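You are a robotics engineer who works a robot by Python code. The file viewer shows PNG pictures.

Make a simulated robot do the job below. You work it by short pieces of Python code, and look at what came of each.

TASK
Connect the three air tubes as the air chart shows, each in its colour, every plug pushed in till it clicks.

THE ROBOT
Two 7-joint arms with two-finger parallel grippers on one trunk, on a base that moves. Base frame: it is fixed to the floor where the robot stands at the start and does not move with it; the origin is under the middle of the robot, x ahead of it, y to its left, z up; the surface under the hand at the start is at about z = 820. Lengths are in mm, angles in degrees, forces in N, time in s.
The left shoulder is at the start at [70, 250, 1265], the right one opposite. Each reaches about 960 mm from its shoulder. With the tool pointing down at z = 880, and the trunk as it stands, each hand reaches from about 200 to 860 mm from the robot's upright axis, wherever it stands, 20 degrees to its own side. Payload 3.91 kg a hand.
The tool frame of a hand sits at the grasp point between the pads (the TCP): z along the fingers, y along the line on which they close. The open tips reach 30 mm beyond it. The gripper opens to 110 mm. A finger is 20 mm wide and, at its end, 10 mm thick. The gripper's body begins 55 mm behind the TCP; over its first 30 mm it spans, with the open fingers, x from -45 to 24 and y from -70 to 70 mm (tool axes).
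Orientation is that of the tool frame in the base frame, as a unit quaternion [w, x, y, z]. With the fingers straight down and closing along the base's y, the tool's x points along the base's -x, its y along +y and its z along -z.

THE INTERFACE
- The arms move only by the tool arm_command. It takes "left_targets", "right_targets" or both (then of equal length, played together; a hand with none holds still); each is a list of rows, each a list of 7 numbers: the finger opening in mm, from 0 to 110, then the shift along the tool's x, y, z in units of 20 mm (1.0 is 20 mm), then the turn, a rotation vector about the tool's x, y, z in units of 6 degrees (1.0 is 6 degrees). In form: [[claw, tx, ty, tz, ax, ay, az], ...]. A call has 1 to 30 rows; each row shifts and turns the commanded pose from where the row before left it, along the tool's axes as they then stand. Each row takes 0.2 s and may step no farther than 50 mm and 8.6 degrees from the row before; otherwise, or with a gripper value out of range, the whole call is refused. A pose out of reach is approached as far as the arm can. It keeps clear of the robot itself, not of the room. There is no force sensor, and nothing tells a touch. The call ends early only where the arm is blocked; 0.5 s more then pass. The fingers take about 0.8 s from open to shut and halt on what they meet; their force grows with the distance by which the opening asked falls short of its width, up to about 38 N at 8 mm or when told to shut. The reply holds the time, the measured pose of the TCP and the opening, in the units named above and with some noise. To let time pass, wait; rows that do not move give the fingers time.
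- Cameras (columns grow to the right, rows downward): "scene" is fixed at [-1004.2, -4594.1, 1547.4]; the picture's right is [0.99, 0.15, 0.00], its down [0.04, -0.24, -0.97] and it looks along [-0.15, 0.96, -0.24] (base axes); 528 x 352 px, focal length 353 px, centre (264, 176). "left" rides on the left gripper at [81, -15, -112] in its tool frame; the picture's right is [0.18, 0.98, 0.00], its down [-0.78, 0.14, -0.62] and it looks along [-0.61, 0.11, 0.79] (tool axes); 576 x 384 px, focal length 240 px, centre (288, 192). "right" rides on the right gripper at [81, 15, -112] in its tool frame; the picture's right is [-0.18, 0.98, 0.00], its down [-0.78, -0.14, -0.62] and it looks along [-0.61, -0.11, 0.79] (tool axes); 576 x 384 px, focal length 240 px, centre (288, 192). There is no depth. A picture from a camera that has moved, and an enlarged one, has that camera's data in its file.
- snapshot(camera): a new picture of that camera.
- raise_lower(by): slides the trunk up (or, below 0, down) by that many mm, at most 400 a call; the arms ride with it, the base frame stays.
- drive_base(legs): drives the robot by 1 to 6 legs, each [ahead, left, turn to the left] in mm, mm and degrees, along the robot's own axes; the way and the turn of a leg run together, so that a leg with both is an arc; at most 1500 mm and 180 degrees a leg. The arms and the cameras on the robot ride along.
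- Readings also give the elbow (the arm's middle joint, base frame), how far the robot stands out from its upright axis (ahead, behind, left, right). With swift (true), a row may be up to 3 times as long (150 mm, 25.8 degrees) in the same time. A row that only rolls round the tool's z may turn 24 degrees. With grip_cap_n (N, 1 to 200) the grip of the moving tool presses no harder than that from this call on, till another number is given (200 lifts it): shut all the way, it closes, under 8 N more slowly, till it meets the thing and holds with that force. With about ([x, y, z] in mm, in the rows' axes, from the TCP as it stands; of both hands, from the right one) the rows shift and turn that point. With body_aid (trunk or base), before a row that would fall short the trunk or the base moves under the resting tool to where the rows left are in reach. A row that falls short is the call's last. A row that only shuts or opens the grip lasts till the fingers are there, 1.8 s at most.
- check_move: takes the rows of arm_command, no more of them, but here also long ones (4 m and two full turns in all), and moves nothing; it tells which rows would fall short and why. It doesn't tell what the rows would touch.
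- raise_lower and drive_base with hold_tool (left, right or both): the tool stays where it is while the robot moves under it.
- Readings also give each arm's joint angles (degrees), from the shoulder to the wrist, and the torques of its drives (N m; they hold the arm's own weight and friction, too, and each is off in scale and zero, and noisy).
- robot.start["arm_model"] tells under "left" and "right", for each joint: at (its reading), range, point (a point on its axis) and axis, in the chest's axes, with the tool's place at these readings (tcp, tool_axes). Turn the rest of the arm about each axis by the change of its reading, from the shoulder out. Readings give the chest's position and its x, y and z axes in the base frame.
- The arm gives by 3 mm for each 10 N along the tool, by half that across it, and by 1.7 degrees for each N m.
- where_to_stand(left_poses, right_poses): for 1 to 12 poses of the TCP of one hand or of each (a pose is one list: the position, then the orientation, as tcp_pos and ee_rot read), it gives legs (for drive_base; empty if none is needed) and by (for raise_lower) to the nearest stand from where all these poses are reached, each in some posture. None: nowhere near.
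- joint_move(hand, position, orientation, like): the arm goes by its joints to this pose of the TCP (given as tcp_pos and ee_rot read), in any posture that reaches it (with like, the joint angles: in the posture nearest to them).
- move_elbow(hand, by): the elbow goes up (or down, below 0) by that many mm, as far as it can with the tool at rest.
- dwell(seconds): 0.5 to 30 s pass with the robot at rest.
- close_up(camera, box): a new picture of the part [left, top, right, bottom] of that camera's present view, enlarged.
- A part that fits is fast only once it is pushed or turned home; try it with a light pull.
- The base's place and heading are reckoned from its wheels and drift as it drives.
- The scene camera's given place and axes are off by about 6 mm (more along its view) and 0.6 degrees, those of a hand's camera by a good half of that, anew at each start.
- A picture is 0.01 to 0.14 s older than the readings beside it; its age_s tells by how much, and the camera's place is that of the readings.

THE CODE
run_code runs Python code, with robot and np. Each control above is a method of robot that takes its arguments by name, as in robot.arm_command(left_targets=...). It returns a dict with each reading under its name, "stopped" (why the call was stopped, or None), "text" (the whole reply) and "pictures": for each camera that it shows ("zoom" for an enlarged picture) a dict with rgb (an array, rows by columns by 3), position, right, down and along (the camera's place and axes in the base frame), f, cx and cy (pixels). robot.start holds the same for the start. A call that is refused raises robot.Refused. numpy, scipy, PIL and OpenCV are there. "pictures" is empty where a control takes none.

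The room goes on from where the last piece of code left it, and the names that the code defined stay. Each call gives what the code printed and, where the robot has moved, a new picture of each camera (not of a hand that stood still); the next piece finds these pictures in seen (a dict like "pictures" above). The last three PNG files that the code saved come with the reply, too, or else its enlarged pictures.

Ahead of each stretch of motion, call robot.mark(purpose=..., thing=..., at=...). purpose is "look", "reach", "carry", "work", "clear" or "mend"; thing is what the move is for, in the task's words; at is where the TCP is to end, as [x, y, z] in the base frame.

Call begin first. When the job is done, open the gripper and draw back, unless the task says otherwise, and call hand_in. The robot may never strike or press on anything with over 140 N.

Request:
begin()

```text
The code runs in /workdir/runs/start0.
time: 0.0
left_tcp_pos: [461.7, 432.9, 1141.9]
left_ee_rot: [-0.001, 0.0, 1.0, -0.001]
left_width: 109.9
left_joint angles: [55.3, 75.4, -38.9, 117.6, 90.5, -109.0, 38.5]
left_joint torques: [12.82, 9.34, 9.12, 0.96, -0.17, 0.29, -0.03]
left_elbow: [168.9, 634.9, 1213.7]
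right_tcp_pos: [498.6, -45.5, 1179.5]
right_ee_rot: [0.0, 0.0, 1.0, -0.001]
right_width: 110.0
right_joint angles: [103.5, 26.7, -89.2, 108.7, -76.5, 92.6, -97.6]
right_joint torques: [22.65, 1.26, 10.42, -3.91, 0.03, -0.37, 0.33]
right_elbow: [425.1, -410.1, 1350.7]
trunk travel left (down, up): [-700.0, 240.0]
robot x, y, heading: [0.9, -0.4, -0.0]
stands out: [544.0, 290.0, 716.0, 474.0]
chest position: [4.9, 1.8, 1264.5]
chest axes: [[1.0, 0.0, -0.0034], [0.0, 1.0, -0.0013], [0.0034, 0.0013, 1.0]]
at 0 s; pictures: scene, right, left
```

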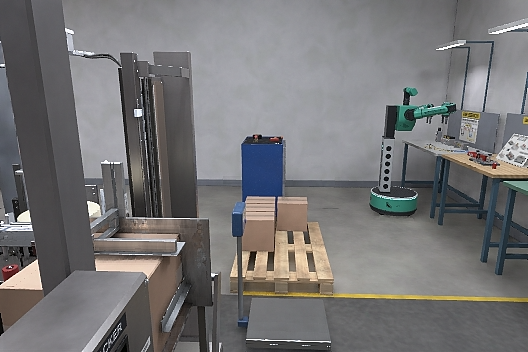

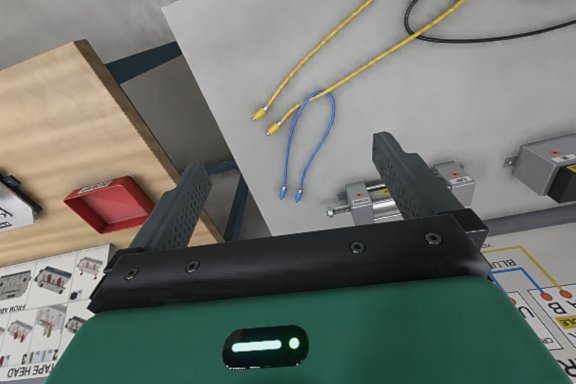

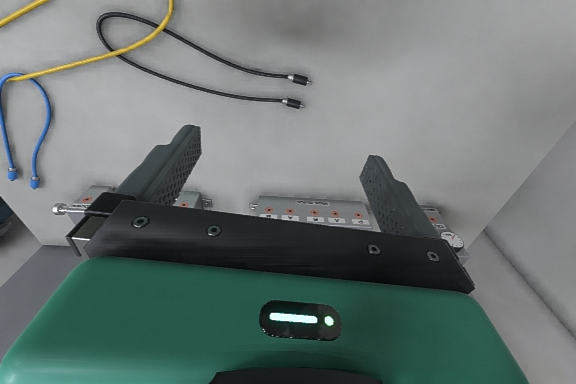

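```python
import numpy as np, cv2
from PIL import Image
print(robot.start.keys())
for k,p in robot.start['pictures'].items():
    print(k,{a:(np.round(b,3) if a!='rgb' else b.shape) for a,b in p.items()})
print(robot.start['arm_model'])
r=robot.close_up(camera='scene',box=[400,80,528,200])
Image.fromarray(r['pictures']['zoom']['rgb']).save('a.png')
print(r['text'])
r=robot.close_up(camera='right',box=[440,230,576,370])
Image.fromarray(r['pictures']['zoom']['rgb']).rotate(180).save('b.png')
r=robot.close_up(camera='left',box=[240,170,480,290])
Image.fromarray(r['pictures']['zoom']['rgb']).rotate(180).save('c.png')
```

```text
dict_keys(['stopped', 'text', 'time', 'left_tcp_pos', 'left_ee_rot', 'left_width', 'left_joint angles', 'left_joint torques', 'left_elbow', 'right_tcp_pos', 'right_ee_rot', 'right_width', 'right_joint angles', 'right_joint torques', 'right_elbow', 'trunk travel left (down, up)', 'robot x, y, heading', 'stands out', 'chest position', 'chest axes', 'pictures', 'arm_model'])
scene {'position': array([-1004.2, -4594.1,  1547.4]), 'right': array([0.989, 0.15 , 0.   ]), 'down': array([ 0.036, -0.239, -0.97 ]), 'along': array([-0.146,  0.959, -0.242]), 'f': np.float64(352.7), 'cx': np.float64(264.0), 'cy': np.float64(176.0), 'age_s': np.float64(0.044), 'rgb': (352, 528, 3)}
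right {'position': array([ 417.3,  -33.5, 1293.5]), 'right': array([ 0.178,  0.984, -0.001]), 'down': array([ 0.776, -0.14 ,  0.616]), 'along': array([ 0.606, -0.111, -0.788]), 'f': np.float64(240.2), 'cx': np.float64(288.0), 'cy': np.float64(192.0), 'age_s': np.float64(0.026), 'rgb': (384, 576, 3)}
left {'position': array([ 381.3,  418.5, 1254.7]), 'right': array([-0.178,  0.984, -0.002]), 'down': array([0.775, 0.142, 0.615]), 'along': array([ 0.606,  0.108, -0.788]), 'f': np.float64(240.2), 'cx': np.float64(288.0), 'cy': np.float64(192.0), 'age_s': np.float64(0.024), 'rgb': (384, 576, 3)}
{'left': {'at': [55.34, 75.43, -38.9, 117.63, 90.5, -109.01, 38.54], 'range': [[-66.0, 170.0], [-23.0, 147.0], [-147.0, 147.0], [2.0, 144.0], [-164.0, 164.0], [-115.0, 115.0], [-172.0, 172.0]], 'point': [[65.7, 172.8, 0.8], [65.7, 248.4, 0.9], [90.5, 364.5, -16.0], [167.4, 632.4, -49.6], [267.2, 578.3, -10.4], [452.9, 430.1, 72.4], [453.2, 430.2, 17.4]], 'axis': [[0.0, -1.0, -0.0013], [0.5659, -0.0011, 0.8245], [-0.2074, -0.968, 0.1411], [0.2657, -0.1946, -0.9442], [-0.738, 0.5892, -0.329], [-0.6226, -0.7825, -0.0047], [-0.0057, -0.0015, 1.0]], 'slides': [False, False, False, False, False, False, False], 'tcp': [454.0, 430.4, -117.6], 'tool_axes': [[-1.0, -0.0005, -0.0057], [-0.0005, 1.0, 0.0015], [0.0057, 0.0015, -1.0]]}, 'right': {'at': [103.52, 26.68, -89.2, 108.7, -76.48, 92.57, -97.59], 'range': [[-66.0, 170.0], [-23.0, 147.0], [-147.0, 147.0], [2.0, 144.0], [-164.0, 164.0], [-115.0, 115.0], [-172.0, 172.0]], 'point': [[65.7, -176.0, 0.3], [65.7, -251.6, 0.2], [169.8, -305.6, 25.6], [421.5, -413.5, 87.2], [456.4, -299.1, 97.5], [489.5, -49.9, 109.4], [489.8, -49.9, 54.4]], 'axis': [[0.0, -1.0, -0.0013], [0.2371, 0.0013, -0.9715], [0.868, -0.4493, 0.2113], [-0.2432, -0.0138, 0.9699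], [0.1318, 0.9902, 0.0471], [-0.9912, 0.1322, -0.0055], [0.0058, 0.0015, -1.0]], 'slides': [False, False, False, False, False, False, False], 'tcp': [490.6, -49.6, -80.6], 'tool_axes': [[-1.0, 0.0001, -0.0058], [0.0001, 1.0, 0.0015], [0.0058, 0.0015, -1.0]]}}
2.93 times; it has an f, cx and cy of its own
at 0 s; pictures: a.png, b.png, c.png
```

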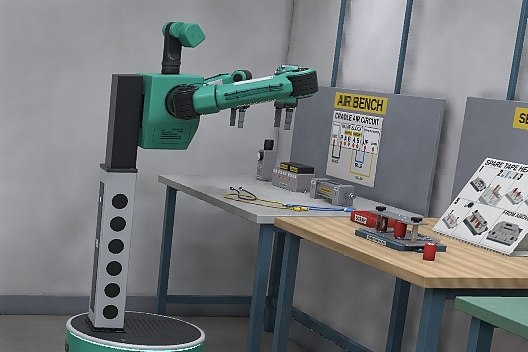

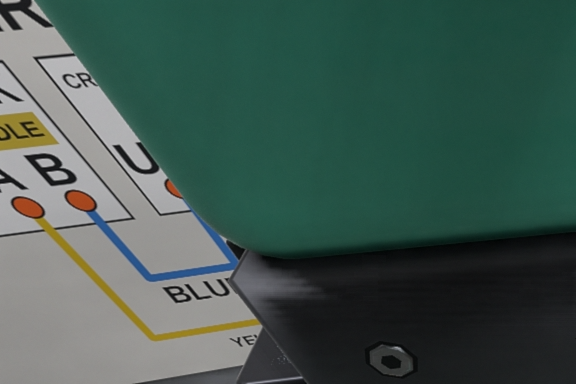

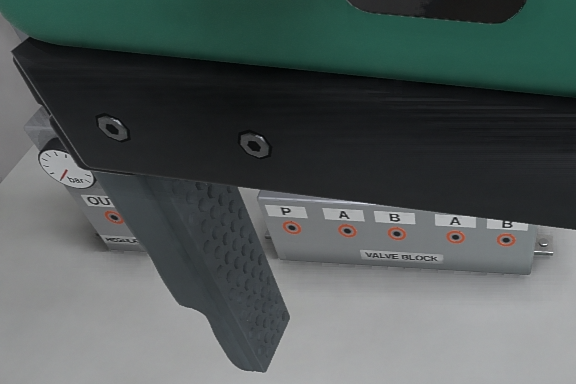

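```python
r=robot.close_up(camera='scene',box=[474,100,504,128])
Image.fromarray(r['pictures']['zoom']['rgb']).resize((1056,int(1056*r['pictures']['zoom']['rgb'].shape[0]/r['pictures']['zoom']['rgb'].shape[1])),Image.LANCZOS).save('a.png')
print(r['text'])
r=robot.close_up(camera='scene',box=[435,125,505,165])
Image.fromarray(r['pictures']['zoom']['rgb']).resize((1056,int(1056*r['pictures']['zoom']['rgb'].shape[0]/r['pictures']['zoom']['rgb'].shape[1])),Image.LANCZOS).save('b.png')
r=robot.close_up(camera='right',box=[310,120,576,260])
Image.fromarray(r['pictures']['zoom']['rgb']).rotate(180).save('c.png')
```

```text
12.57 times; it has an f, cx and cy of its own
at 0 s; pictures: a.png, b.png, c.png
```

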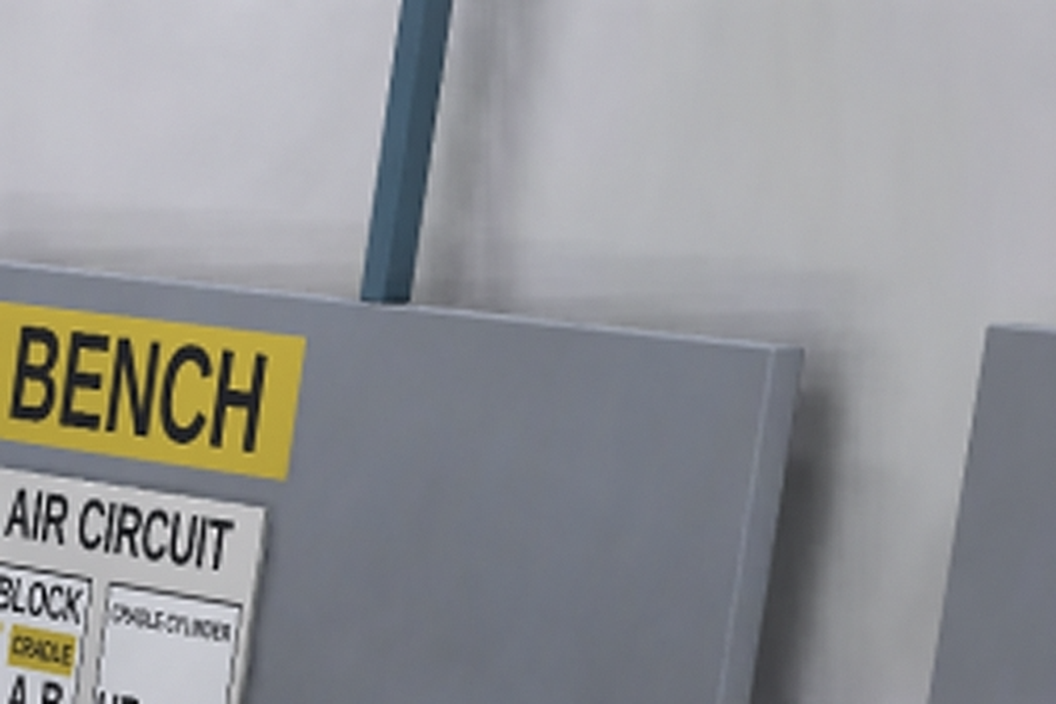

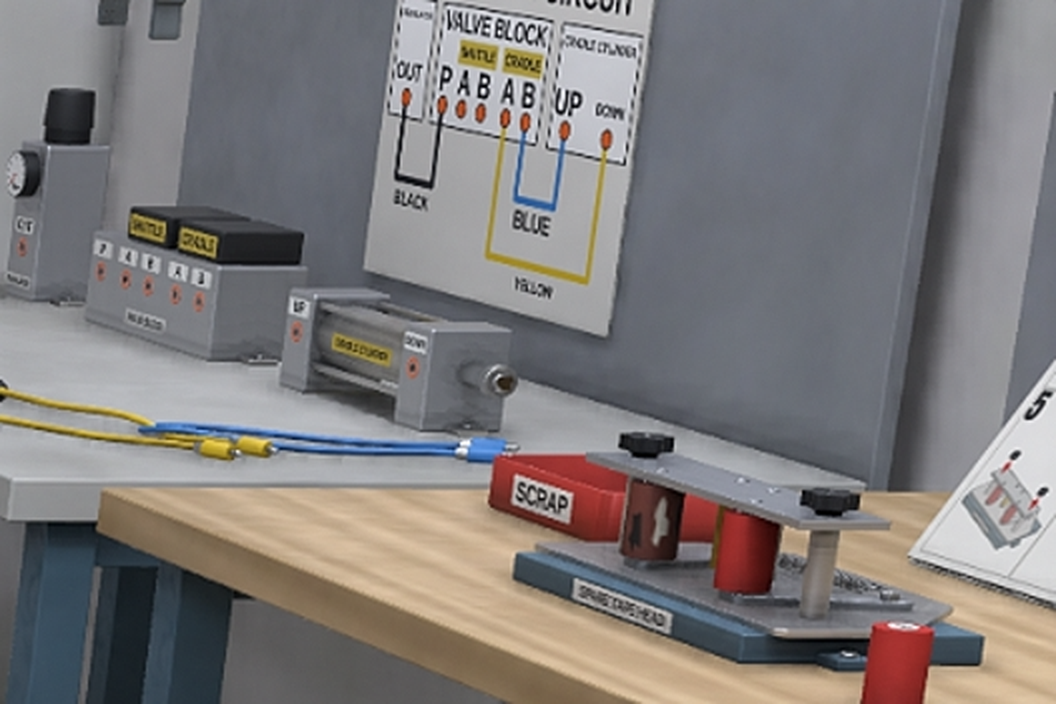

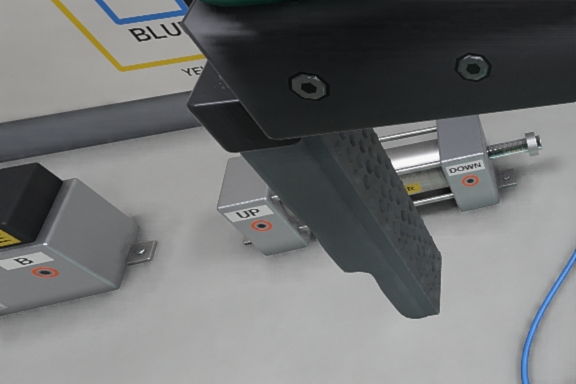

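```python
from scipy.spatial.transform import Rotation as Rot
np.set_printoptions(precision=2,suppress=True,linewidth=160)
def ray(p,u,v):
    d=np.array(p['along'])+np.array(p['right'])*(u-p['cx'])/p['f']+np.array(p['down'])*(v-p['cy'])/p['f']
    return np.array(p['position'],float),d/np.linalg.norm(d)
def proj(p,X):
    d=np.array(X,float)-p['position']
    z=d@p['along']
    return np.array([p['cx']+p['f']*(d@p['right'])/z,p['cy']+p['f']*(d@p['down'])/z])
def onplane(p,u,v,val,ax=2):
    o,d=ray(p,u,v); return o+d*(val-o[ax])/d[ax]
def tri(obs):
    A=np.zeros((3,3));b=np.zeros(3);rs=[]
    for p,u,v in obs:
        o,d=ray(p,u,v);M=np.eye(3)-np.outer(d,d);A+=M;b+=M@o;rs.append((o,M))
    X=np.linalg.solve(A,b)
    return X,[round(float(np.linalg.norm(M@(X-o))),2) for o,M in rs]
Z={}
def zoom(cam,box,name,scale=1):
    r=robot.close_up(camera=cam,box=[int(b) for b in box]); p=r['pictures']['zoom']; Z[name]=p
    im=Image.fromarray(p['rgb'])
    if scale!=1: im=im.resize((im.width*scale,im.height*scale),Image.LANCZOS)
    im.save(name+'.png'); print(name,p['rgb'].shape,p['f'],p['cx'],p['cy']); return p
S0=robot.start['pictures']
zoom('right',[235,85,355,215],'r1')
zoom('left',[255,55,345,115],'l1')
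zoom('left',[0,130,135,220],'l2')
```

```text
r1 (384, 576, 3) 709.4 267.3 316.1
l1 (384, 576, 3) 1537.1 211.2 876.8
l2 (384, 576, 3) 1024.7 1228.8 264.5
at 0 s; pictures: r1.png, l1.png, l2.png
```

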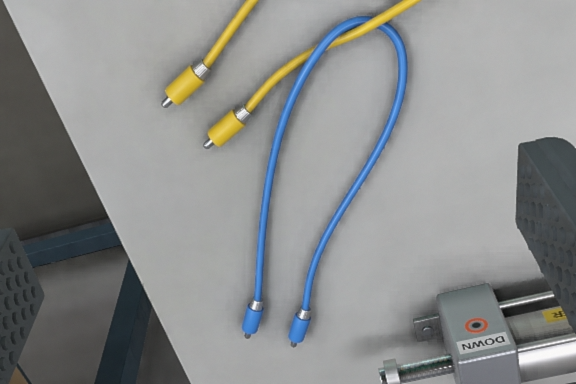

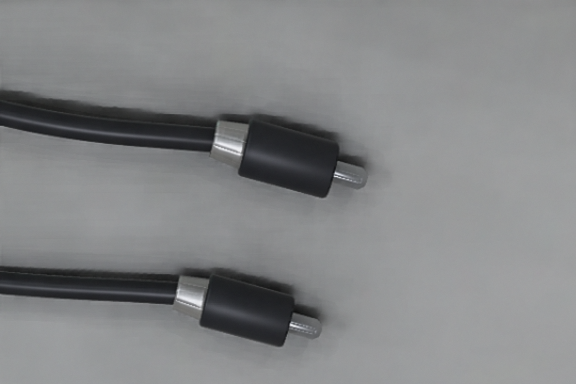

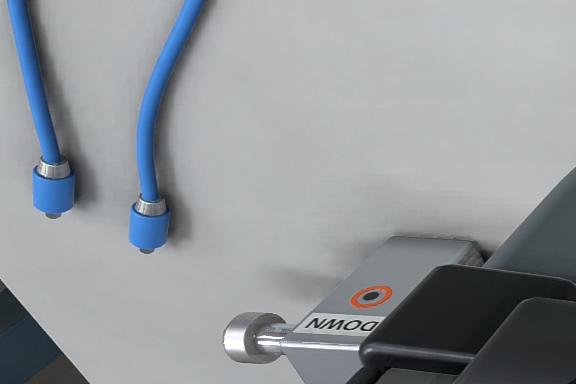

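```python
print(tri([(Z['r1'],253,321),(Z['l2'],54,190)]))
print(tri([(Z['r1'],299,330),(Z['l2'],149,228)]))
print('DOWN',tri([(Z['r1'],476,325),(Z['l2'],371,296)]))
def ortho(p,z,xr,yr,s=1.0):
    xs=np.arange(xr[1],xr[0],-1/s); ys=np.arange(yr[1],yr[0],-1/s)
    X,Y=np.meshgrid(xs,ys,indexing='ij')
    P=np.stack([X,Y,np.full_like(X,z)],-1)-p['position']
    zz=P@p['along']; u=p['cx']+p['f']*(P@p['right'])/zz; v=p['cy']+p['f']*(P@p['down'])/zz
    u[zz<=0]=-10
    im=cv2.remap(p['rgb'],(u-0.5).astype(np.float32),(v-0.5).astype(np.float32),cv2.INTER_CUBIC)
    im=np.ascontiguousarray(im)
    step=100 if (xr[1]-xr[0])>300 else 20
    for x in range(int(np.ceil(xr[0]/step)*step),int(xr[1]),step):
        r=int((xr[1]-x)*s); cv2.line(im,(0,r),(12,r),(255,0,0),1); cv2.putText(im,str(x),(14,r+4),0,0.4,(255,0,0),1)
        for y in range(int(np.ceil(yr[0]/step)*step),int(yr[1]),step):
            c=int((yr[1]-y)*s); cv2.drawMarker(im,(c,r),(255,0,0),cv2.MARKER_CROSS,5)
    for y in range(int(np.ceil(yr[0]/step)*step),int(yr[1]),step):
        c=int((yr[1]-y)*s); cv2.putText(im,str(y),(c-12,12),0,0.4,(255,0,0),1)
    return im
Image.fromarray(ortho(S0['left'],825,(300,1150),(-350,950))).save('a.png')
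Image.fromarray(ortho(S0['right'],825,(300,1150),(-350,950))).save('b.png')
```

```text
(array([ 772.4 , -111.53,  829.47]), [3.63, 3.63])
(array([789.38, -75.38, 829.27]), [3.23, 3.23])
DOWN (array([774.95,  61.41, 871.03]), [2.89, 2.89])
at 0 s; pictures: a.png, b.png
```

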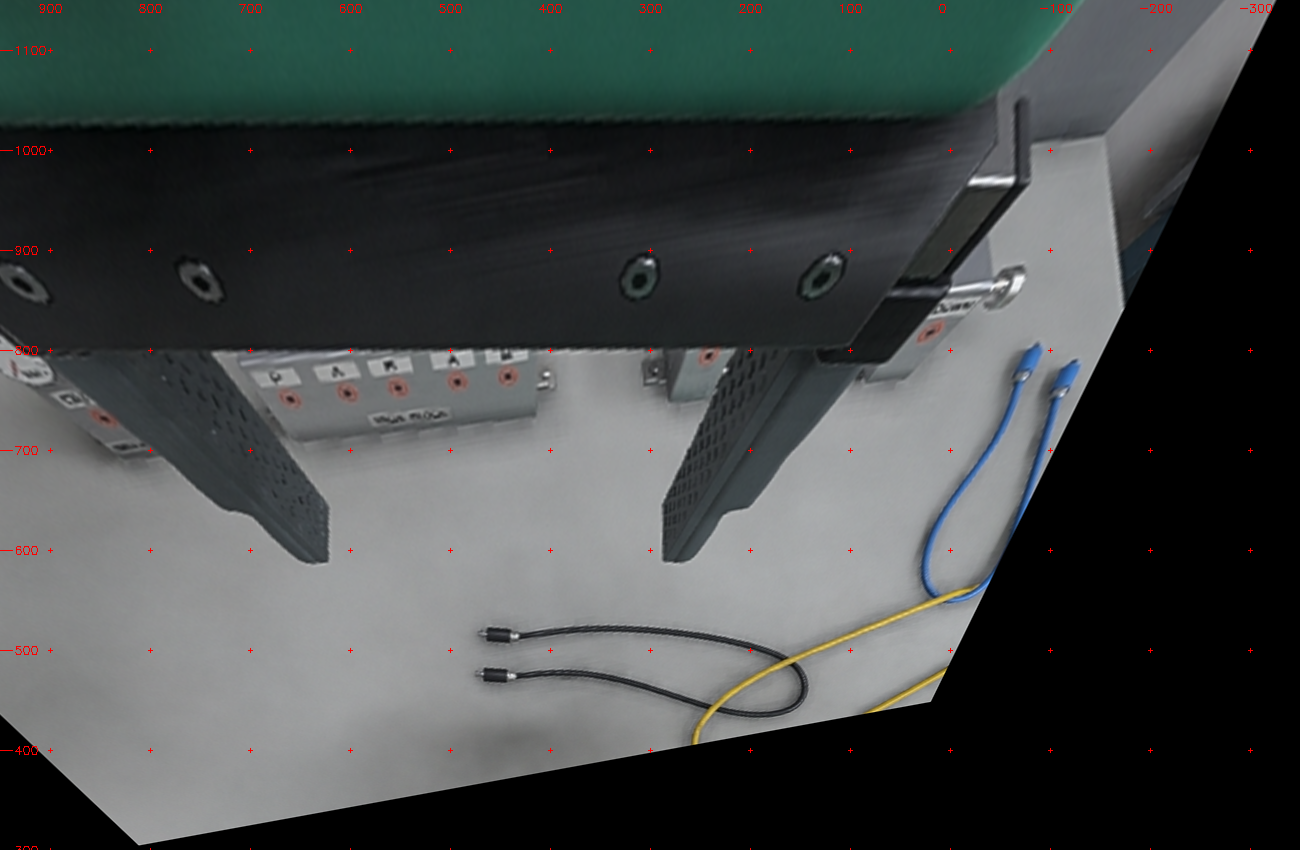

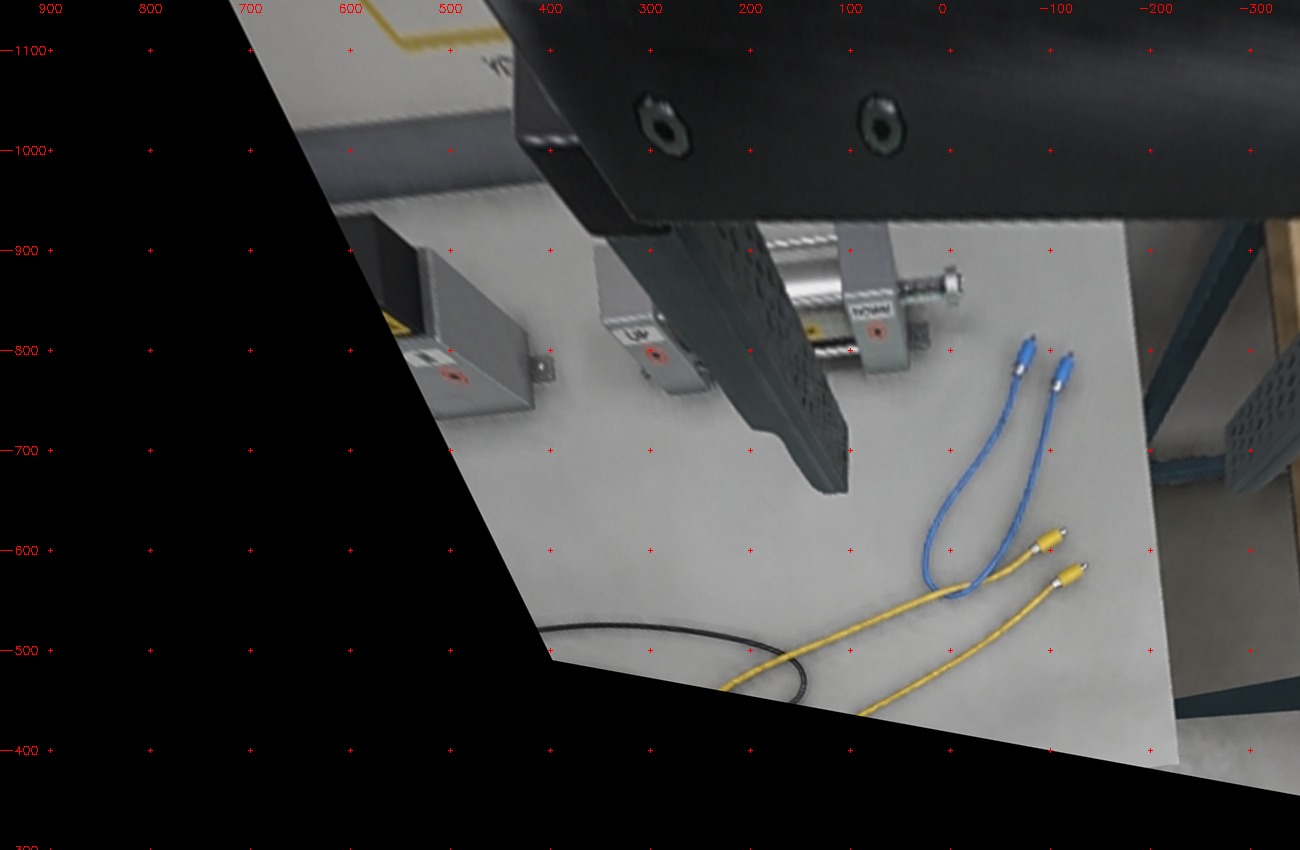

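```python
zoom('right',[280,70,360,124],'r2')
zoom('left',[85,0,190,70],'l3')
zoom('scene',[448,140,484,164],'s1',2)
for i in range(6):
    r=robot.snapshot(camera='left'); p=r['pictures']['left']
    print(r.get('left_tcp_pos'),r.get('left_ee_rot'),p['position'],list(p['along']))
print(r['text'])
```

```text
r2 (384, 576, 3) 1707.9 60.4 867.6
l3 (384, 576, 3) 1317.5 1113.6 1053.3
s1 (352, 528, 3) 5172.5 -2698.7 528.0
None None [ 381.3  418.5 1254.7] [np.float64(0.6059), np.float64(0.108), np.float64(-0.7883)]
None None [ 381.3  418.5 1254.7] [np.float64(0.6059), np.float64(0.108), np.float64(-0.7883)]
None None [ 381.3  418.5 1254.7] [np.float64(0.6059), np.float64(0.108), np.float64(-0.7883)]
None None [ 381.3  418.5 1254.7] [np.float64(0.6059), np.float64(0.108), np.float64(-0.7883)]
None None [ 381.3  418.5 1254.7] [np.float64(0.6059), np.float64(0.108), np.float64(-0.7883)]
None None [ 381.3  418.5 1254.7] [np.float64(0.6059), np.float64(0.108), np.float64(-0.7883)]
taken
at 0 s; pictures: r2.png, l3.png, s1.png
```

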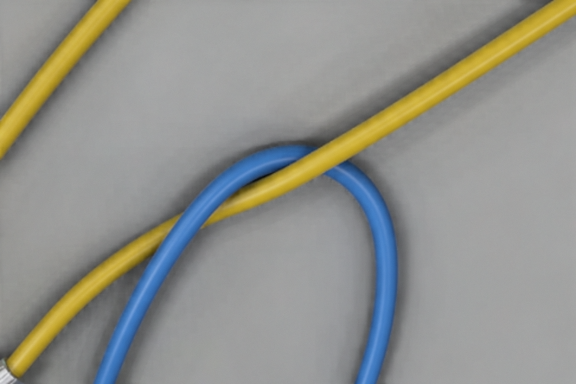

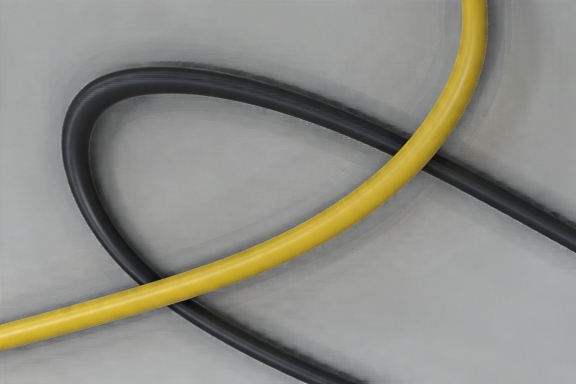

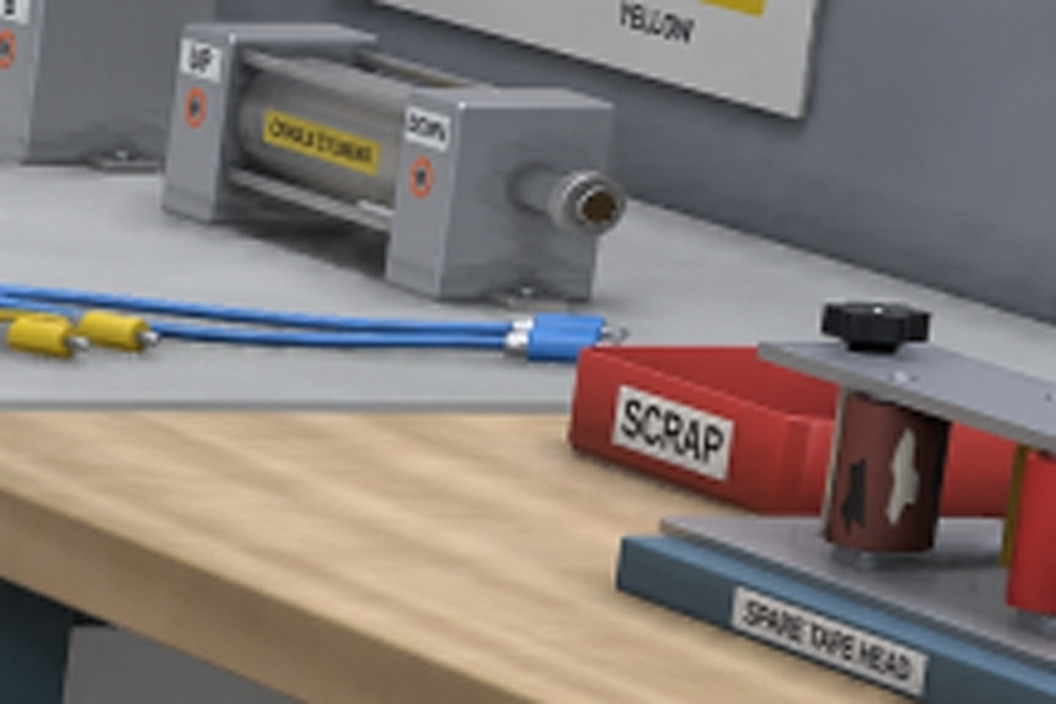

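```python
zoom('left',[255,190,375,240],'l4')
zoom('left',[400,195,490,255],'l5')
zoom('scene',[432,130,468,154],'s2',2)
```

```text
l4 (384, 576, 3) 1152.8 158.4 81.6
l5 (384, 576, 3) 1537.1 -716.8 -19.2
s2 (352, 528, 3) 5172.5 -2464.0 674.7
at 0 s; pictures: l4.png, l5.png, s2.png
```

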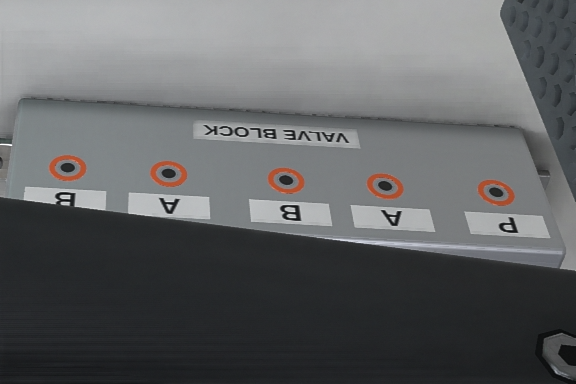

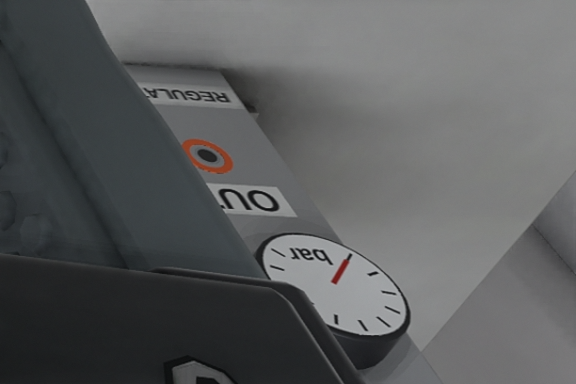

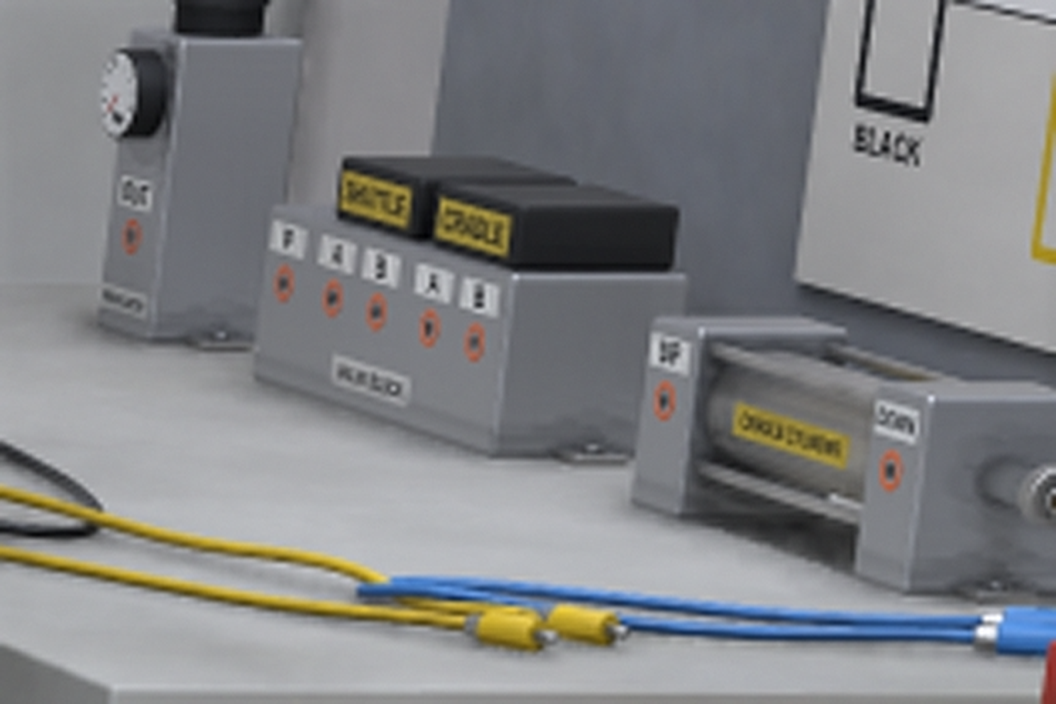

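```python
zoom('left',[140,115,230,175],'l6')
zoom('left',[335,145,425,205],'l7')
zoom('right',[440,140,576,230],'r3')
```

```text
l6 (384, 576, 3) 1537.1 947.2 492.8
l7 (384, 576, 3) 1537.1 -300.8 300.8
r3 (384, 576, 3) 1017.2 -643.8 221.6
at 0 s; pictures: l6.png, l7.png, r3.png
```

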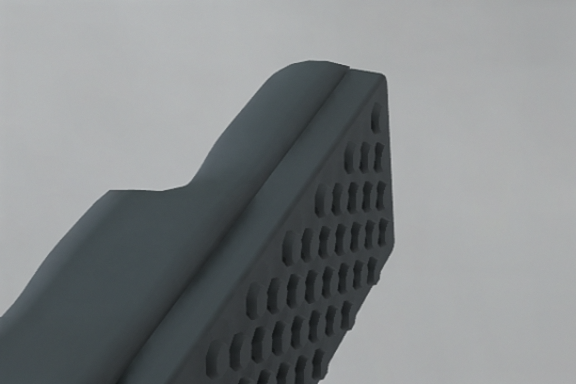

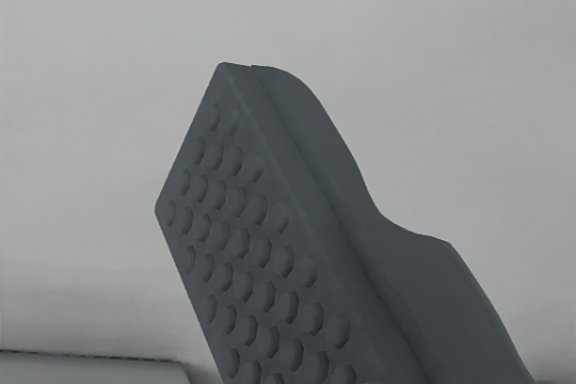

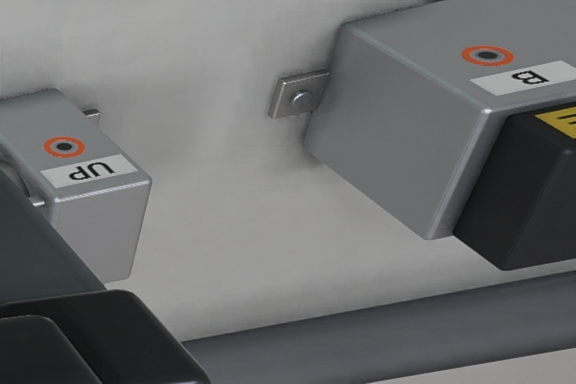

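```python
print('B',tri([(Z['l4'],68,167.5),(Z['r3'],487.5,55.5)]))
for n,(u,v) in dict(B=(68,167.5),A=(169,173.5),sB=(286,180),sA=(385.5,186),P=(496,192.5)).items():
    print(n,onplane(Z['l4'],u,v,871))
print('OUT',onplane(Z['l5'],207,156,871))
print('UP',onplane(Z['r3'],64,147,871))
print('base valve',onplane(Z['l4'],20,98,820),onplane(Z['l4'],524,128,820))
# scene: 
for n,(u,v) in dict(OUT=(131,236),P=(284,284),B=(475,342),UP=(664,400),DOWN=(890,470),gauge=(117,92),gaugebot=(113,138),gaugeback=(150,92),regtop=(175,38),regbot=(148,340)).items():
    y=dict(P=635,B=440,UP=262,DOWN=61,regtop=770,regbot=770).get(n,795)
    print(n,onplane(Z['s2'],u/2,v/2,y,1))
# plugs
for a in [(213,140),(243,149),(334,169),(368,178),(176,294),(206,302),(290,320),(322,328)]:
    print(a,onplane(Z['l1'],*a,828))
print(np.linalg.norm(onplane(Z['l1'],296,128,828)-onplane(Z['l1'],283,187,828)))
# finger corners
def T_of(r,h):
    q=r[h+'_ee_rot']; return np.array(r[h+'_tcp_pos'],float),Rot.from_quat([q[1],q[2],q[3],q[0]]).as_matrix()
p,R=T_of(robot.start,'left')
for nm,X in [('l6',[10,-55,30]),('l6',[-10,-55,30]),('l7',[10,55,30]),('l7',[-10,55,30])]:
    print(nm,X,proj(Z[nm],p+R@np.array(X)))
print(R.T@(S0['left']['position']-p))
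```

```text
B (array([734.38, 440.26, 872.2 ]), [2.87, 2.87])
B [731.61 439.92 871.  ]
A [727.01 485.13 871.  ]
sB [721.36 537.9  871.  ]
sA [716.8  583.22 871.  ]
P [711.59 633.96 871.  ]
OUT [694.29 800.03 871.  ]
UP [758.16 262.27 871.  ]
base valve [737.4  413.98 820.  ] [711.46 660.65 820.  ]
OUT [693.71 795.   848.1 ]
P [714.54 635.   847.36]
B [735.76 440.   848.58]
UP [755.48 262.   849.32]
DOWN [775.54  61.   850.55]
gauge [679.35 795.   918.71]
gaugebot [680.01 795.   896.13]
gaugeback [694.59 795.   919.  ]
regtop [695.23 770.   948.4 ]
regbot [699.39 770.   800.4 ]
(213, 140) [473.49 434.66 828.  ]
(243, 149) [474.21 442.64 828.  ]
(334, 169) [474.7  466.74 828.  ]
(368, 178) [475.25 475.92 828.  ]
(176, 294) [513.3  431.69 828.  ]
(206, 302) [513.94 440.09 828.  ]
(290, 320) [514.58 463.63 828.  ]
(322, 328) [515.14 472.75 828.  ]
14.438385372994649
l6 [10, -55, 30] [414.57  94.57]
l6 [-10, -55, 30] [420.61 270.41]
l7 [10, 55, 30] [228.2   78.41]
l7 [-10, 55, 30] [160.08 229.92]
[  80.63  -14.63 -112.61]
at 0 s; pictures: none, as the robot has not moved
```

```python
def Rht(h,t):
    h=np.radians(h);t=np.radians(t)
    d=np.array([np.cos(h),np.sin(h),0]);l=np.array([-np.sin(h),np.cos(h),0]);up=np.array([0,0,1.])
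    z=d*np.sin(t)-up*np.cos(t); x=np.cross(l,z)
    return np.stack([x,l,z],1)
def quat(R):
    q=Rot.from_matrix(R).as_quat(); return [q[3],q[0],q[1],q[2]]
def gpt(t):
    # grip point in the tool frame: 6 mm above the lowest finger corner, front corner 1.5 mm behind the body's front; returns place of the body's FRONT face centre
    t=np.radians(t); f=np.array([-np.cos(t),0,np.sin(t)]); u=np.array([-np.sin(t),0,-np.cos(t)])
    return np.array([10,0,30.])+6*u+(20*np.cos(t)+2.0)*f
def pose(front,h,t):
    R=Rht(h,t); return np.array(front,float)-R@gpt(t),R
def P7(pr): return [float(x) for x in list(pr[0])+quat(pr[1])]
Lp=[pose((474.7,466,827),87,40),pose((694,800,871),6,40),pose((514.6,463,827),88,20),pose((711.6,634,871),6,20),pose((616,-110,827),-57,20),pose((727,485,871),6,20),pose((800,-79,827),-18,20),pose((731.6,440,871),6,20)]
Rp=[pose((783,-115,827),-18,20),pose((420,-210,930),-110,20),pose((756,262,871),6,20),pose((581,-132,827),-57,20),pose((776,61,871),6,20)]
print(robot.where_to_stand(left_poses=[P7(x) for x in Lp],right_poses=[P7(x) for x in Rp])['text'])
print(robot.where_to_stand(left_poses=[P7(x) for x in Lp[:4]])['text'])
print(robot.where_to_stand(left_poses=[P7(x) for x in Lp[4:]],right_poses=[P7(x) for x in Rp])['text'])
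```

```text
legs: [[225.0, 150.0, 0.0]]
by: 100.0
legs: [[75.0, 150.0, 0.0]]
by: 0.0
legs: [[150.0, 150.0, 0.0], [0.0, 0.0, -15.0]]
by: -100.0
at 0 s; pictures: scene
```

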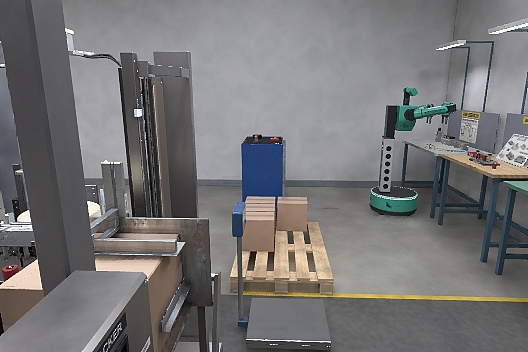

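```python
from scipy.optimize import least_squares
AM=robot.start['arm_model']
def fk(h,q):
    m=AM[h]; R=np.eye(3); t=np.zeros(3); pts=[]
    for i in range(7):
        a=np.array(m['axis'][i]);a=a/np.linalg.norm(a);pt=np.array(m['point'][i])
        pts.append(R@pt+t)
        Ri=Rot.from_rotvec(a*np.radians(q[i]-m['at'][i])).as_matrix()
        t=t+R@(pt-Ri@pt); R=R@Ri
    return R@np.array(m['tcp'])+t, R@np.array(m['tool_axes']).T, pts
def ik(h,p,R,chest,q0=None,yaw=0,w=0.02):
    m=AM[h]; rg=np.array(m['range']); q0=np.array(m['at'] if q0 is None else q0,float)
    C=Rot.from_euler('z',yaw,degrees=True).as_matrix()
    pc=C.T@(p-chest); Rc=C.T@R
    mid=rg.mean(1);half=(rg[:,1]-rg[:,0])/2
    def f(q):
        a,b,_=fk(h,q)
        return np.r_[a-pc,200*Rot.from_matrix(b@Rc.T).as_rotvec(),1.0*((q-mid)/half)**3,w*0.1*(q-q0)]
    s=least_squares(f,np.clip(q0,rg[:,0]+1,rg[:,1]-1),bounds=(rg[:,0],rg[:,1]),max_nfev=60)
    e=np.linalg.norm(s.fun[:6]); mar=np.minimum(s.x-rg[:,0],rg[:,1]-s.x)
    return s.x,e,mar,C@fk(h,s.x)[2][3]+chest
for ch in [(85,150,1165),(125,150,1165),(85,150,1265)]:
    print('chest',ch)
    for h,PP in (('left',Lp),('right',Rp)):
        for p,R in PP:
            q,e,mar,el=ik(h,p,R,np.array(ch,float))
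            print(h,np.round(p),np.round(q),round(e,1),round(mar.min()),np.round(el))
```

```text
chest (85, 150, 1165)
left [473. 437. 850.] [  76.   47. -106.  129.   61. -115.  172.] 6.4 0 [ 430.  676. 1093.]
left [665. 797. 894.] [ 29.  85. -43.  92.  74. -37.  18.] 0.0 52 [ 185.  796. 1133.]
left [514. 441. 853.] [ 75.  56. -97. 126.  65. -99. 161.] 0.0 11 [ 385.  717. 1103.]
left [690. 632. 897.] [ 58.  70. -64.  98.  68. -71.  34.] 0.0 44 [ 285.  769. 1094.]
left [604. -92. 853.] [ 72.  -7. -90.  79.  62. -72.  31.] 0.0 16 [ 526.  331. 1043.]
left [705. 483. 897.] [ 69.  58. -76. 104.  62. -76.  54.] 0.0 39 [ 368.  726. 1088.]
left [779. -72. 853.] [ 75. -18. -86.  40.  60. -70.  44.] 0.0 5 [ 511.  253. 1070.]
left [710. 438. 897.] [ 73.  53. -81. 104.  62. -77.  59.] 0.0 38 [ 397.  705. 1093.]
right [ 762. -108.  853.] [  82.   42.  -99.   92. -116.   70. -105.] 0.0 45 [ 459. -354. 1121.]
right [ 427. -190.  956.] [ 102.   69. -110.  140.  -94.  101.    1.] 0.0 4 [ 312. -467. 1193.]
right [734. 260. 897.] [  88.    1. -102.   75. -108.   72. -107.] 0.0 24 [ 551.  -90. 1149.]
right [ 569. -114.  853.] [  86.   50. -108.  122. -119.   87.  -46.] 0.0 22 [ 422. -395. 1140.]
right [754.  59. 897.] [  88.   27. -101.   91. -110.   68. -116.] 0.0 46 [ 516. -266. 1151.]
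chest (125, 150, 1165)
left [473. 437. 850.] [  73.   50. -105.  135.   60. -115.  172.] 20.5 0 [ 449.  693. 1083.]
left [665. 797. 894.] [ 30.  93. -51.  98.  75. -30.  22.] 0.0 46 [ 199.  799. 1176.]
left [514. 441. 853.] [  72.   58.  -96.  132.   64. -101.  164.] 0.0 8 [ 409.  727. 1095.]
left [690. 632. 897.] [ 56.  76. -64. 105.  69. -69.  37.] 0.0 39 [ 291.  782. 1108.]
left [604. -92. 853.] [ 71.  -7. -91.  86.  60. -73.  37.] 0.0 16 [ 565.  333. 1040.]
left [705. 483. 897.] [ 66.  62. -74. 112.  61. -78.  57.] 0.0 32 [ 382.  741. 1086.]
left [779. -72. 853.] [ 74. -14. -88.  53.  58. -73.  53.] 0.0 9 [ 560.  281. 1063.]
left [710. 438. 897.] [ 68.  56. -77. 112.  59. -80.  62.] 0.0 32 [ 414.  720. 1081.]
right [ 762. -108.  853.] [  82.   46.  -99.  100. -119.   72. -101.] 0.0 43 [ 481. -373. 1120.]
right [ 427. -190.  956.] [ 104.   71. -113.  144.  -92.  101.    3.] 11.1 0 [ 338. -473. 1194.]
right [734. 260. 897.] [  89.    3. -103.   83. -109.   73. -100.] 0.0 26 [ 591. -100. 1156.]
right [ 569. -114.  853.] [  85.   52. -109.  129. -121.   89.  -41.] 0.0 15 [ 451. -405. 1137.]
right [754.  59. 897.] [  89.   30. -102.   99. -112.   70. -111.] 0.0 45 [ 548. -282. 1153.]
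chest (85, 150, 1265)
left [473. 437. 850.] [  59.   44. -101.  119.   46. -114.  169.] 0.0 1 [ 407.  663. 1108.]
left [665. 797. 894.] [ 24.  78. -47.  85.  67. -29.  19.] 0.0 59 [ 203.  787. 1185.]
left [514. 441. 853.] [ 50.  52. -81. 118.  49. -99. 155.] 0.0 16 [ 351.  703. 1101.]
left [690. 632. 897.] [ 46.  66. -61.  93.  62. -62.  34.] 0.0 51 [ 287.  757. 1151.]
left [604. -92. 853.] [ 59.  -8. -87.  72.  50. -68.  25.] 0.0 15 [ 487.  323. 1063.]
left [705. 483. 897.] [ 55.  54. -71.  99.  53. -70.  52.] 0.0 45 [ 359.  711. 1127.]
left [779. -72. 853.] [ 67. -23. -90.  28.  59. -59.  40.] 3.2 0 [ 484.  224. 1128.]
left [710. 438. 897.] [ 59.  50. -76.  99.  52. -72.  58.] 0.0 43 [ 387.  691. 1129.]
right [ 762. -108.  853.] [  73.   39.  -99.   84. -123.   63. -104.] 0.0 41 [ 460. -336. 1167.]
right [ 427. -190.  956.] [  81.   67. -107.  136. -110.   96.    2.] 0.0 8 [ 322. -462. 1232.]
right [734. 260. 897.] [  78.   -0. -103.   69. -117.   67. -107.] 0.0 23 [ 541.  -79. 1179.]
right [ 569. -114.  853.] [  72.   47. -106.  114. -130.   83.  -46.] 0.0 30 [ 419. -383. 1171.]
right [754.  59. 897.] [  79.   25. -102.   86. -118.   63. -116.] 0.0 45 [ 514. -253. 1190.]
at 0 s; pictures: none, as the robot has not moved
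```

```python
from scipy.spatial.transform import RotationSpline, Slerp
from scipy.interpolate import PchipInterpolator
for ch in [(5,2,1265),(85,100,1265),(85,150,1265)]:
    for p,R in Lp[:3]:
        q,e,mar,el=ik('left',p,R,np.array(ch,float))
        print(ch,np.round(p),np.round(q),round(e,1),round(mar.min()),np.round(el))
CMD={h:T_of(robot.start,h) for h in ('left','right')}
WID={'left':110.,'right':110.}
LAST=robot.start
def plan(h,wps,vmax=42.,wmax=7.8,n=None,ease=True,start=None):
    """wps: list of (p,R,width). smooth path; returns rows and the end pose"""
    p0,R0=CMD[h] if start is None else start
    P=[p0]+[np.array(w[0],float) for w in wps]; Rs=Rot.from_matrix([R0]+[w[1] for w in wps]); W=[WID[h]]+[w[2] for w in wps]
    d=[max(np.linalg.norm(P[i+1]-P[i])/vmax,np.degrees((Rs[i].inv()*Rs[i+1]).magnitude())/wmax,1e-3) for i in range(len(wps))]
    s=np.r_[0,np.cumsum(d)]
    if len(wps)>1:
        fp=PchipInterpolator(s,np.array(P))
    else:
        fp=lambda x:P[0]+np.outer(x/s[-1],P[1]-P[0])
    fr=Slerp(s,Rs)
    N=n or max(1,int(np.ceil(s[-1])))
    while True:
        if ease and N>=4:
            v=np.ones(N); v[0]=v[-1]=0.45
            if N>=8: v[1]=v[-2]=0.85
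        else: v=np.ones(N)
        x=np.clip(np.cumsum(v)/v.sum()*s[-1],0,s[-1])
        PP=fp(x); RR=fr(x).as_matrix(); WW=np.interp(x,s,W)
        rows=[];p,R=p0,R0;ok=True
        for a,b,w in zip(PP,RR,WW):
            t=R.T@(a-p); rv=np.degrees(Rot.from_matrix(R.T@b).as_rotvec())
            if np.linalg.norm(t)>min(49.5,vmax*1.17) or np.linalg.norm(rv)>min(8.5,wmax*1.09): ok=False
            rows.append([float(np.clip(w,0,110))]+[float(c) for c in t/20]+[float(c) for c in rv/6]); p,R=a,b
        if ok: return rows,(p,R)
        N+=1
def show(r,hs=('left','right')):
    for h in hs:
        p,R=T_of(r,h); e=p-CMD[h][0]; er=np.degrees(Rot.from_matrix(R@CMD[h][1].T).as_rotvec())
        print(h,'t',r['time'],'p',p,'err',e,er,'w',r[h+'_width'],'q',r[h+'_joint angles'],'tq',r[h+'_joint torques'])
    if r['stopped']: print('STOPPED',r['stopped'],r['text'])
LOG=[]
def go(left=None,right=None,cap=None,**kw):
    global LAST
    W={h:w for h,w in (('left',left),('right',right)) if w}
    pl={h:plan(h,w,**kw) for h,w in W.items()}
    N=max(len(v[0]) for v in pl.values())
    if len(pl)>1:
        kw2=dict(kw);kw2['n']=N; pl={h:plan(h,w,**kw2) for h,w in W.items()}
    for i in range(0,N,30):
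        a={h+'_targets':v[0][i:i+30] for h,v in pl.items()}
        if cap: a['grip_cap_n']=cap
        r=robot.arm_command(**a); LAST=r; LOG.append(r)
        if r['stopped']: break
    for h,v in pl.items(): CMD[h]=v[1]; WID[h]=W[h][-1][2]
    show(r,list(W)); return r
def chk(left=None,right=None,**kw):
    for h,w in (('left',left),('right',right)):
        if w:
            rows,_=plan(h,w,**kw); print(h,len(rows),robot.check_move(**{h+'_targets':rows[:30]})['text'])
p,R=Lp[0]
chk(left=[(p+[0,-30,110],R,50),(p,R,34)])
```

```text
(5, 2, 1265) [473. 437. 850.] [  50.   59.  -83.  108.   36. -103.  142.] 0.0 12 [ 245.  582. 1126.]
(5, 2, 1265) [665. 797. 894.] [ 43.  55. -27.  34.  82. -47. -38.] 0.0 32 [ 247.  573. 1107.]
(5, 2, 1265) [514. 441. 853.] [ 40.  60. -61. 102.  48. -92. 128.] 0.0 23 [ 217.  588. 1107.]
(85, 100, 1265) [473. 437. 850.] [  52.   52.  -94.  121.   40. -113.  161.] 0.0 2 [ 358.  652. 1107.]
(85, 100, 1265) [665. 797. 894.] [ 25.  78. -46.  77.  82. -28.   3.] 0.0 67 [ 205.  736. 1182.]
(85, 100, 1265) [514. 441. 853.] [ 38.  57. -67. 118.  45. -99. 145.] 0.0 16 [ 301.  675. 1090.]
(85, 150, 1265) [473. 437. 850.] [  59.   44. -101.  119.   46. -114.  169.] 0.0 1 [ 407.  663. 1108.]
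(85, 150, 1265) [665. 797. 894.] [ 24.  78. -47.  85.  67. -29.  19.] 0.0 59 [ 203.  787. 1185.]
(85, 150, 1265) [514. 441. 853.] [ 50.  52. -81. 118.  49. -99. 155.] 0.0 16 [ 351.  703. 1101.]
left 15 every row is in reach
at 0 s; pictures: scene
```

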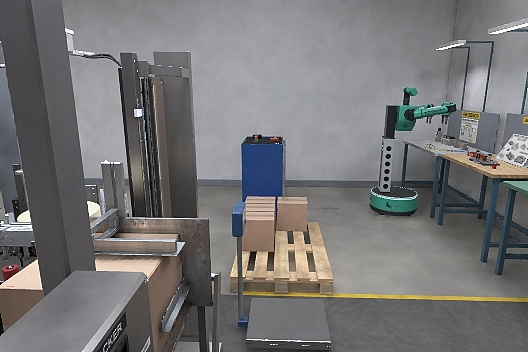

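```python
p,R=Lp[0]
robot.mark(purpose='reach',thing='black tube, first plug',at=[float(x) for x in p])
r=go(left=[(np.array([468,425,1010.]),Rht(42,20),75)])
```

```text
left t 2.4 p [ 467.6  426.3 1011.8] err [-0.4  1.3  1.8] [-0.21 -0.05 -0.27] w 74.9 q [38.6, 77.0, -46.4, 127.6, 57.6, -89.7, 88.1] tq [11.61, 12.76, 9.01, 3.26, -0.44, 0.22, -0.05]
at 2 s; pictures: scene, left
```

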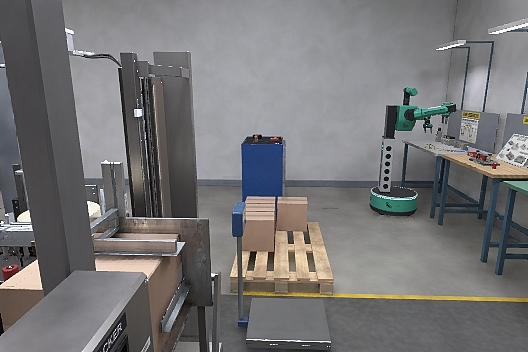

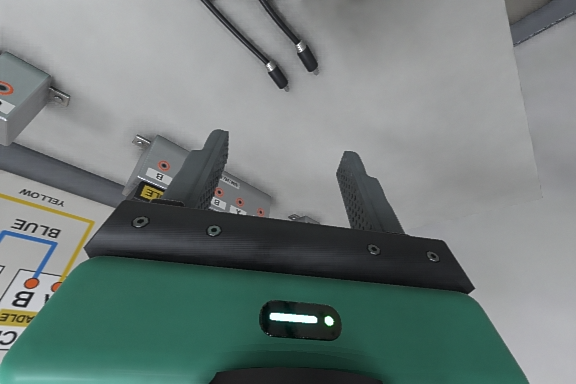

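```python
PORT=dict(B=np.array([731.6,440,871]),A=np.array([727,485,871.]),sB=np.array([721.4,538,871]),sA=np.array([716.8,583,871]),P=np.array([711.6,634,871]),OUT=np.array([694.3,800,871]),UP=np.array([756.,262,871]),DOWN=np.array([776.,61,871]))
def zat(cam,X,name,w=96,save=True,uv=None):
    if uv is None:
        p=robot.snapshot(camera=cam)['pictures'][cam]; u,v=proj(p,X)
    else: u,v=uv
    h=w*2//3
    l=int(np.clip(round(u-w/2),0,576-w)); t=int(np.clip(round(v-h/2),0,384-h))
    p=robot.close_up(camera=cam,box=[l,t,l+w,t+h])['pictures']['zoom']; p['cam']=cam; Z[name]=p
    if save: Image.fromarray(p['rgb']).save(name+'.png')
    return p
def ring(p,X,dbg=False):
    u,v=proj(p,X); dist=(np.array(X)-p['position'])@p['along']; rad=p['f']*9/dist
    im=p['rgb'].astype(float); R_,G_,B_=im[...,0],im[...,1],im[...,2]
    sc=cv2.GaussianBlur((R_-B_)/(R_+B_+20),(0,0),0.8); sc2=(R_-G_)/(R_+G_+20)
    m=((sc>0.25)&(sc2>0.1)).astype(np.uint8)
    cs,hier=cv2.findContours(m,cv2.RETR_CCOMP,cv2.CHAIN_APPROX_NONE)
    best=None
    for c,hh in zip(cs,hier[0] if hier is not None else []):
        if len(c)<25 or hh[3]>=0 or hh[2]<0: continue
        e=cv2.fitEllipse(c); d=np.hypot(e[0][0]-u,e[0][1]-v)
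        ar=cv2.contourArea(c)/(np.pi*e[1][0]*e[1][1]/4)
        if d<2*rad and abs(ar-1)<0.02 and (best is None or d<best[0]): best=(d,e)
    if best is None: return None
    e=best[1]
    if dbg: print('ring dia mm',max(e[1])*dist/p['f'])
    return (e[0][0]+0.5,e[0][1]+0.5)
OBS=[]  # (cam, view, name, pic, u, v)
def addports(cam,view,names=None):
    p0=robot.snapshot(camera=cam)['pictures'][cam]
    for n,X in PORT.items():
        if names and n not in names: continue
        if (X-p0['position'])@p0['along']<20: continue
        u,v=proj(p0,X)
        if not(0<u<576 and 0<v<270): continue
        p=zat(cam,X,f'{view}_{n}',save=False,uv=(u,v)); c=ring(p,X)
        if c: OBS.append((cam,view,n,p,*c)); print(view,n,np.round(c,1),'pred',proj(p,X))
for nm,cam,ns in (('l4','left',['B','A','sB','sA','P']),('l2','left',['DOWN']),('r1','right',['DOWN']),('r3','right',['UP','B'])):
    for n in ns:
        c=ring(Z[nm],PORT[n],True); print(nm,n,c)
        if c: OBS.append((cam,cam[0]+'v0',n,Z[nm],*c))
OBS.append(('left','lv0','OUT',Z['l5'],207,156.3))
addports('left','lv1')
zat('left',[495,455,827],'l8')
```

```text
ring dia mm 16.198710773443928
l4 B (67.69701385498047, 168.14356994628906)
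ring dia mm 16.18348415344233
l4 A (168.68753051757812, 173.9381561279297)
ring dia mm 16.28184857796928
l4 sB (285.99896240234375, 180.68609619140625)
ring dia mm 16.582481026571514
l4 sA (385.0833740234375, 186.42808532714844)
ring dia mm 16.87046624652921
l4 P (496.04498291015625, 192.7806396484375)
ring dia mm 20.74006682869107
l2 DOWN (370.9926452636719, 296.8010559082031)
ring dia mm 16.405896819083903
r1 DOWN (476.4220886230469, 325.6527099609375)
ring dia mm 19.889756701259525
r3 UP (64.48158645629883, 147.21530151367188)
ring dia mm 23.785839521972637
r3 B (487.81964111328125, 55.9359245300293)
lv1 B [275.9 190.8] pred [285.67 193.18]
lv1 sB [277.9 188.2] pred [288.66 193.02]
lv1 sA [276.  187.8] pred [287.16 193.69]
lv1 P [274.2 187.4] pred [285.79 194.45]
at 2 s; pictures: l8.png
```

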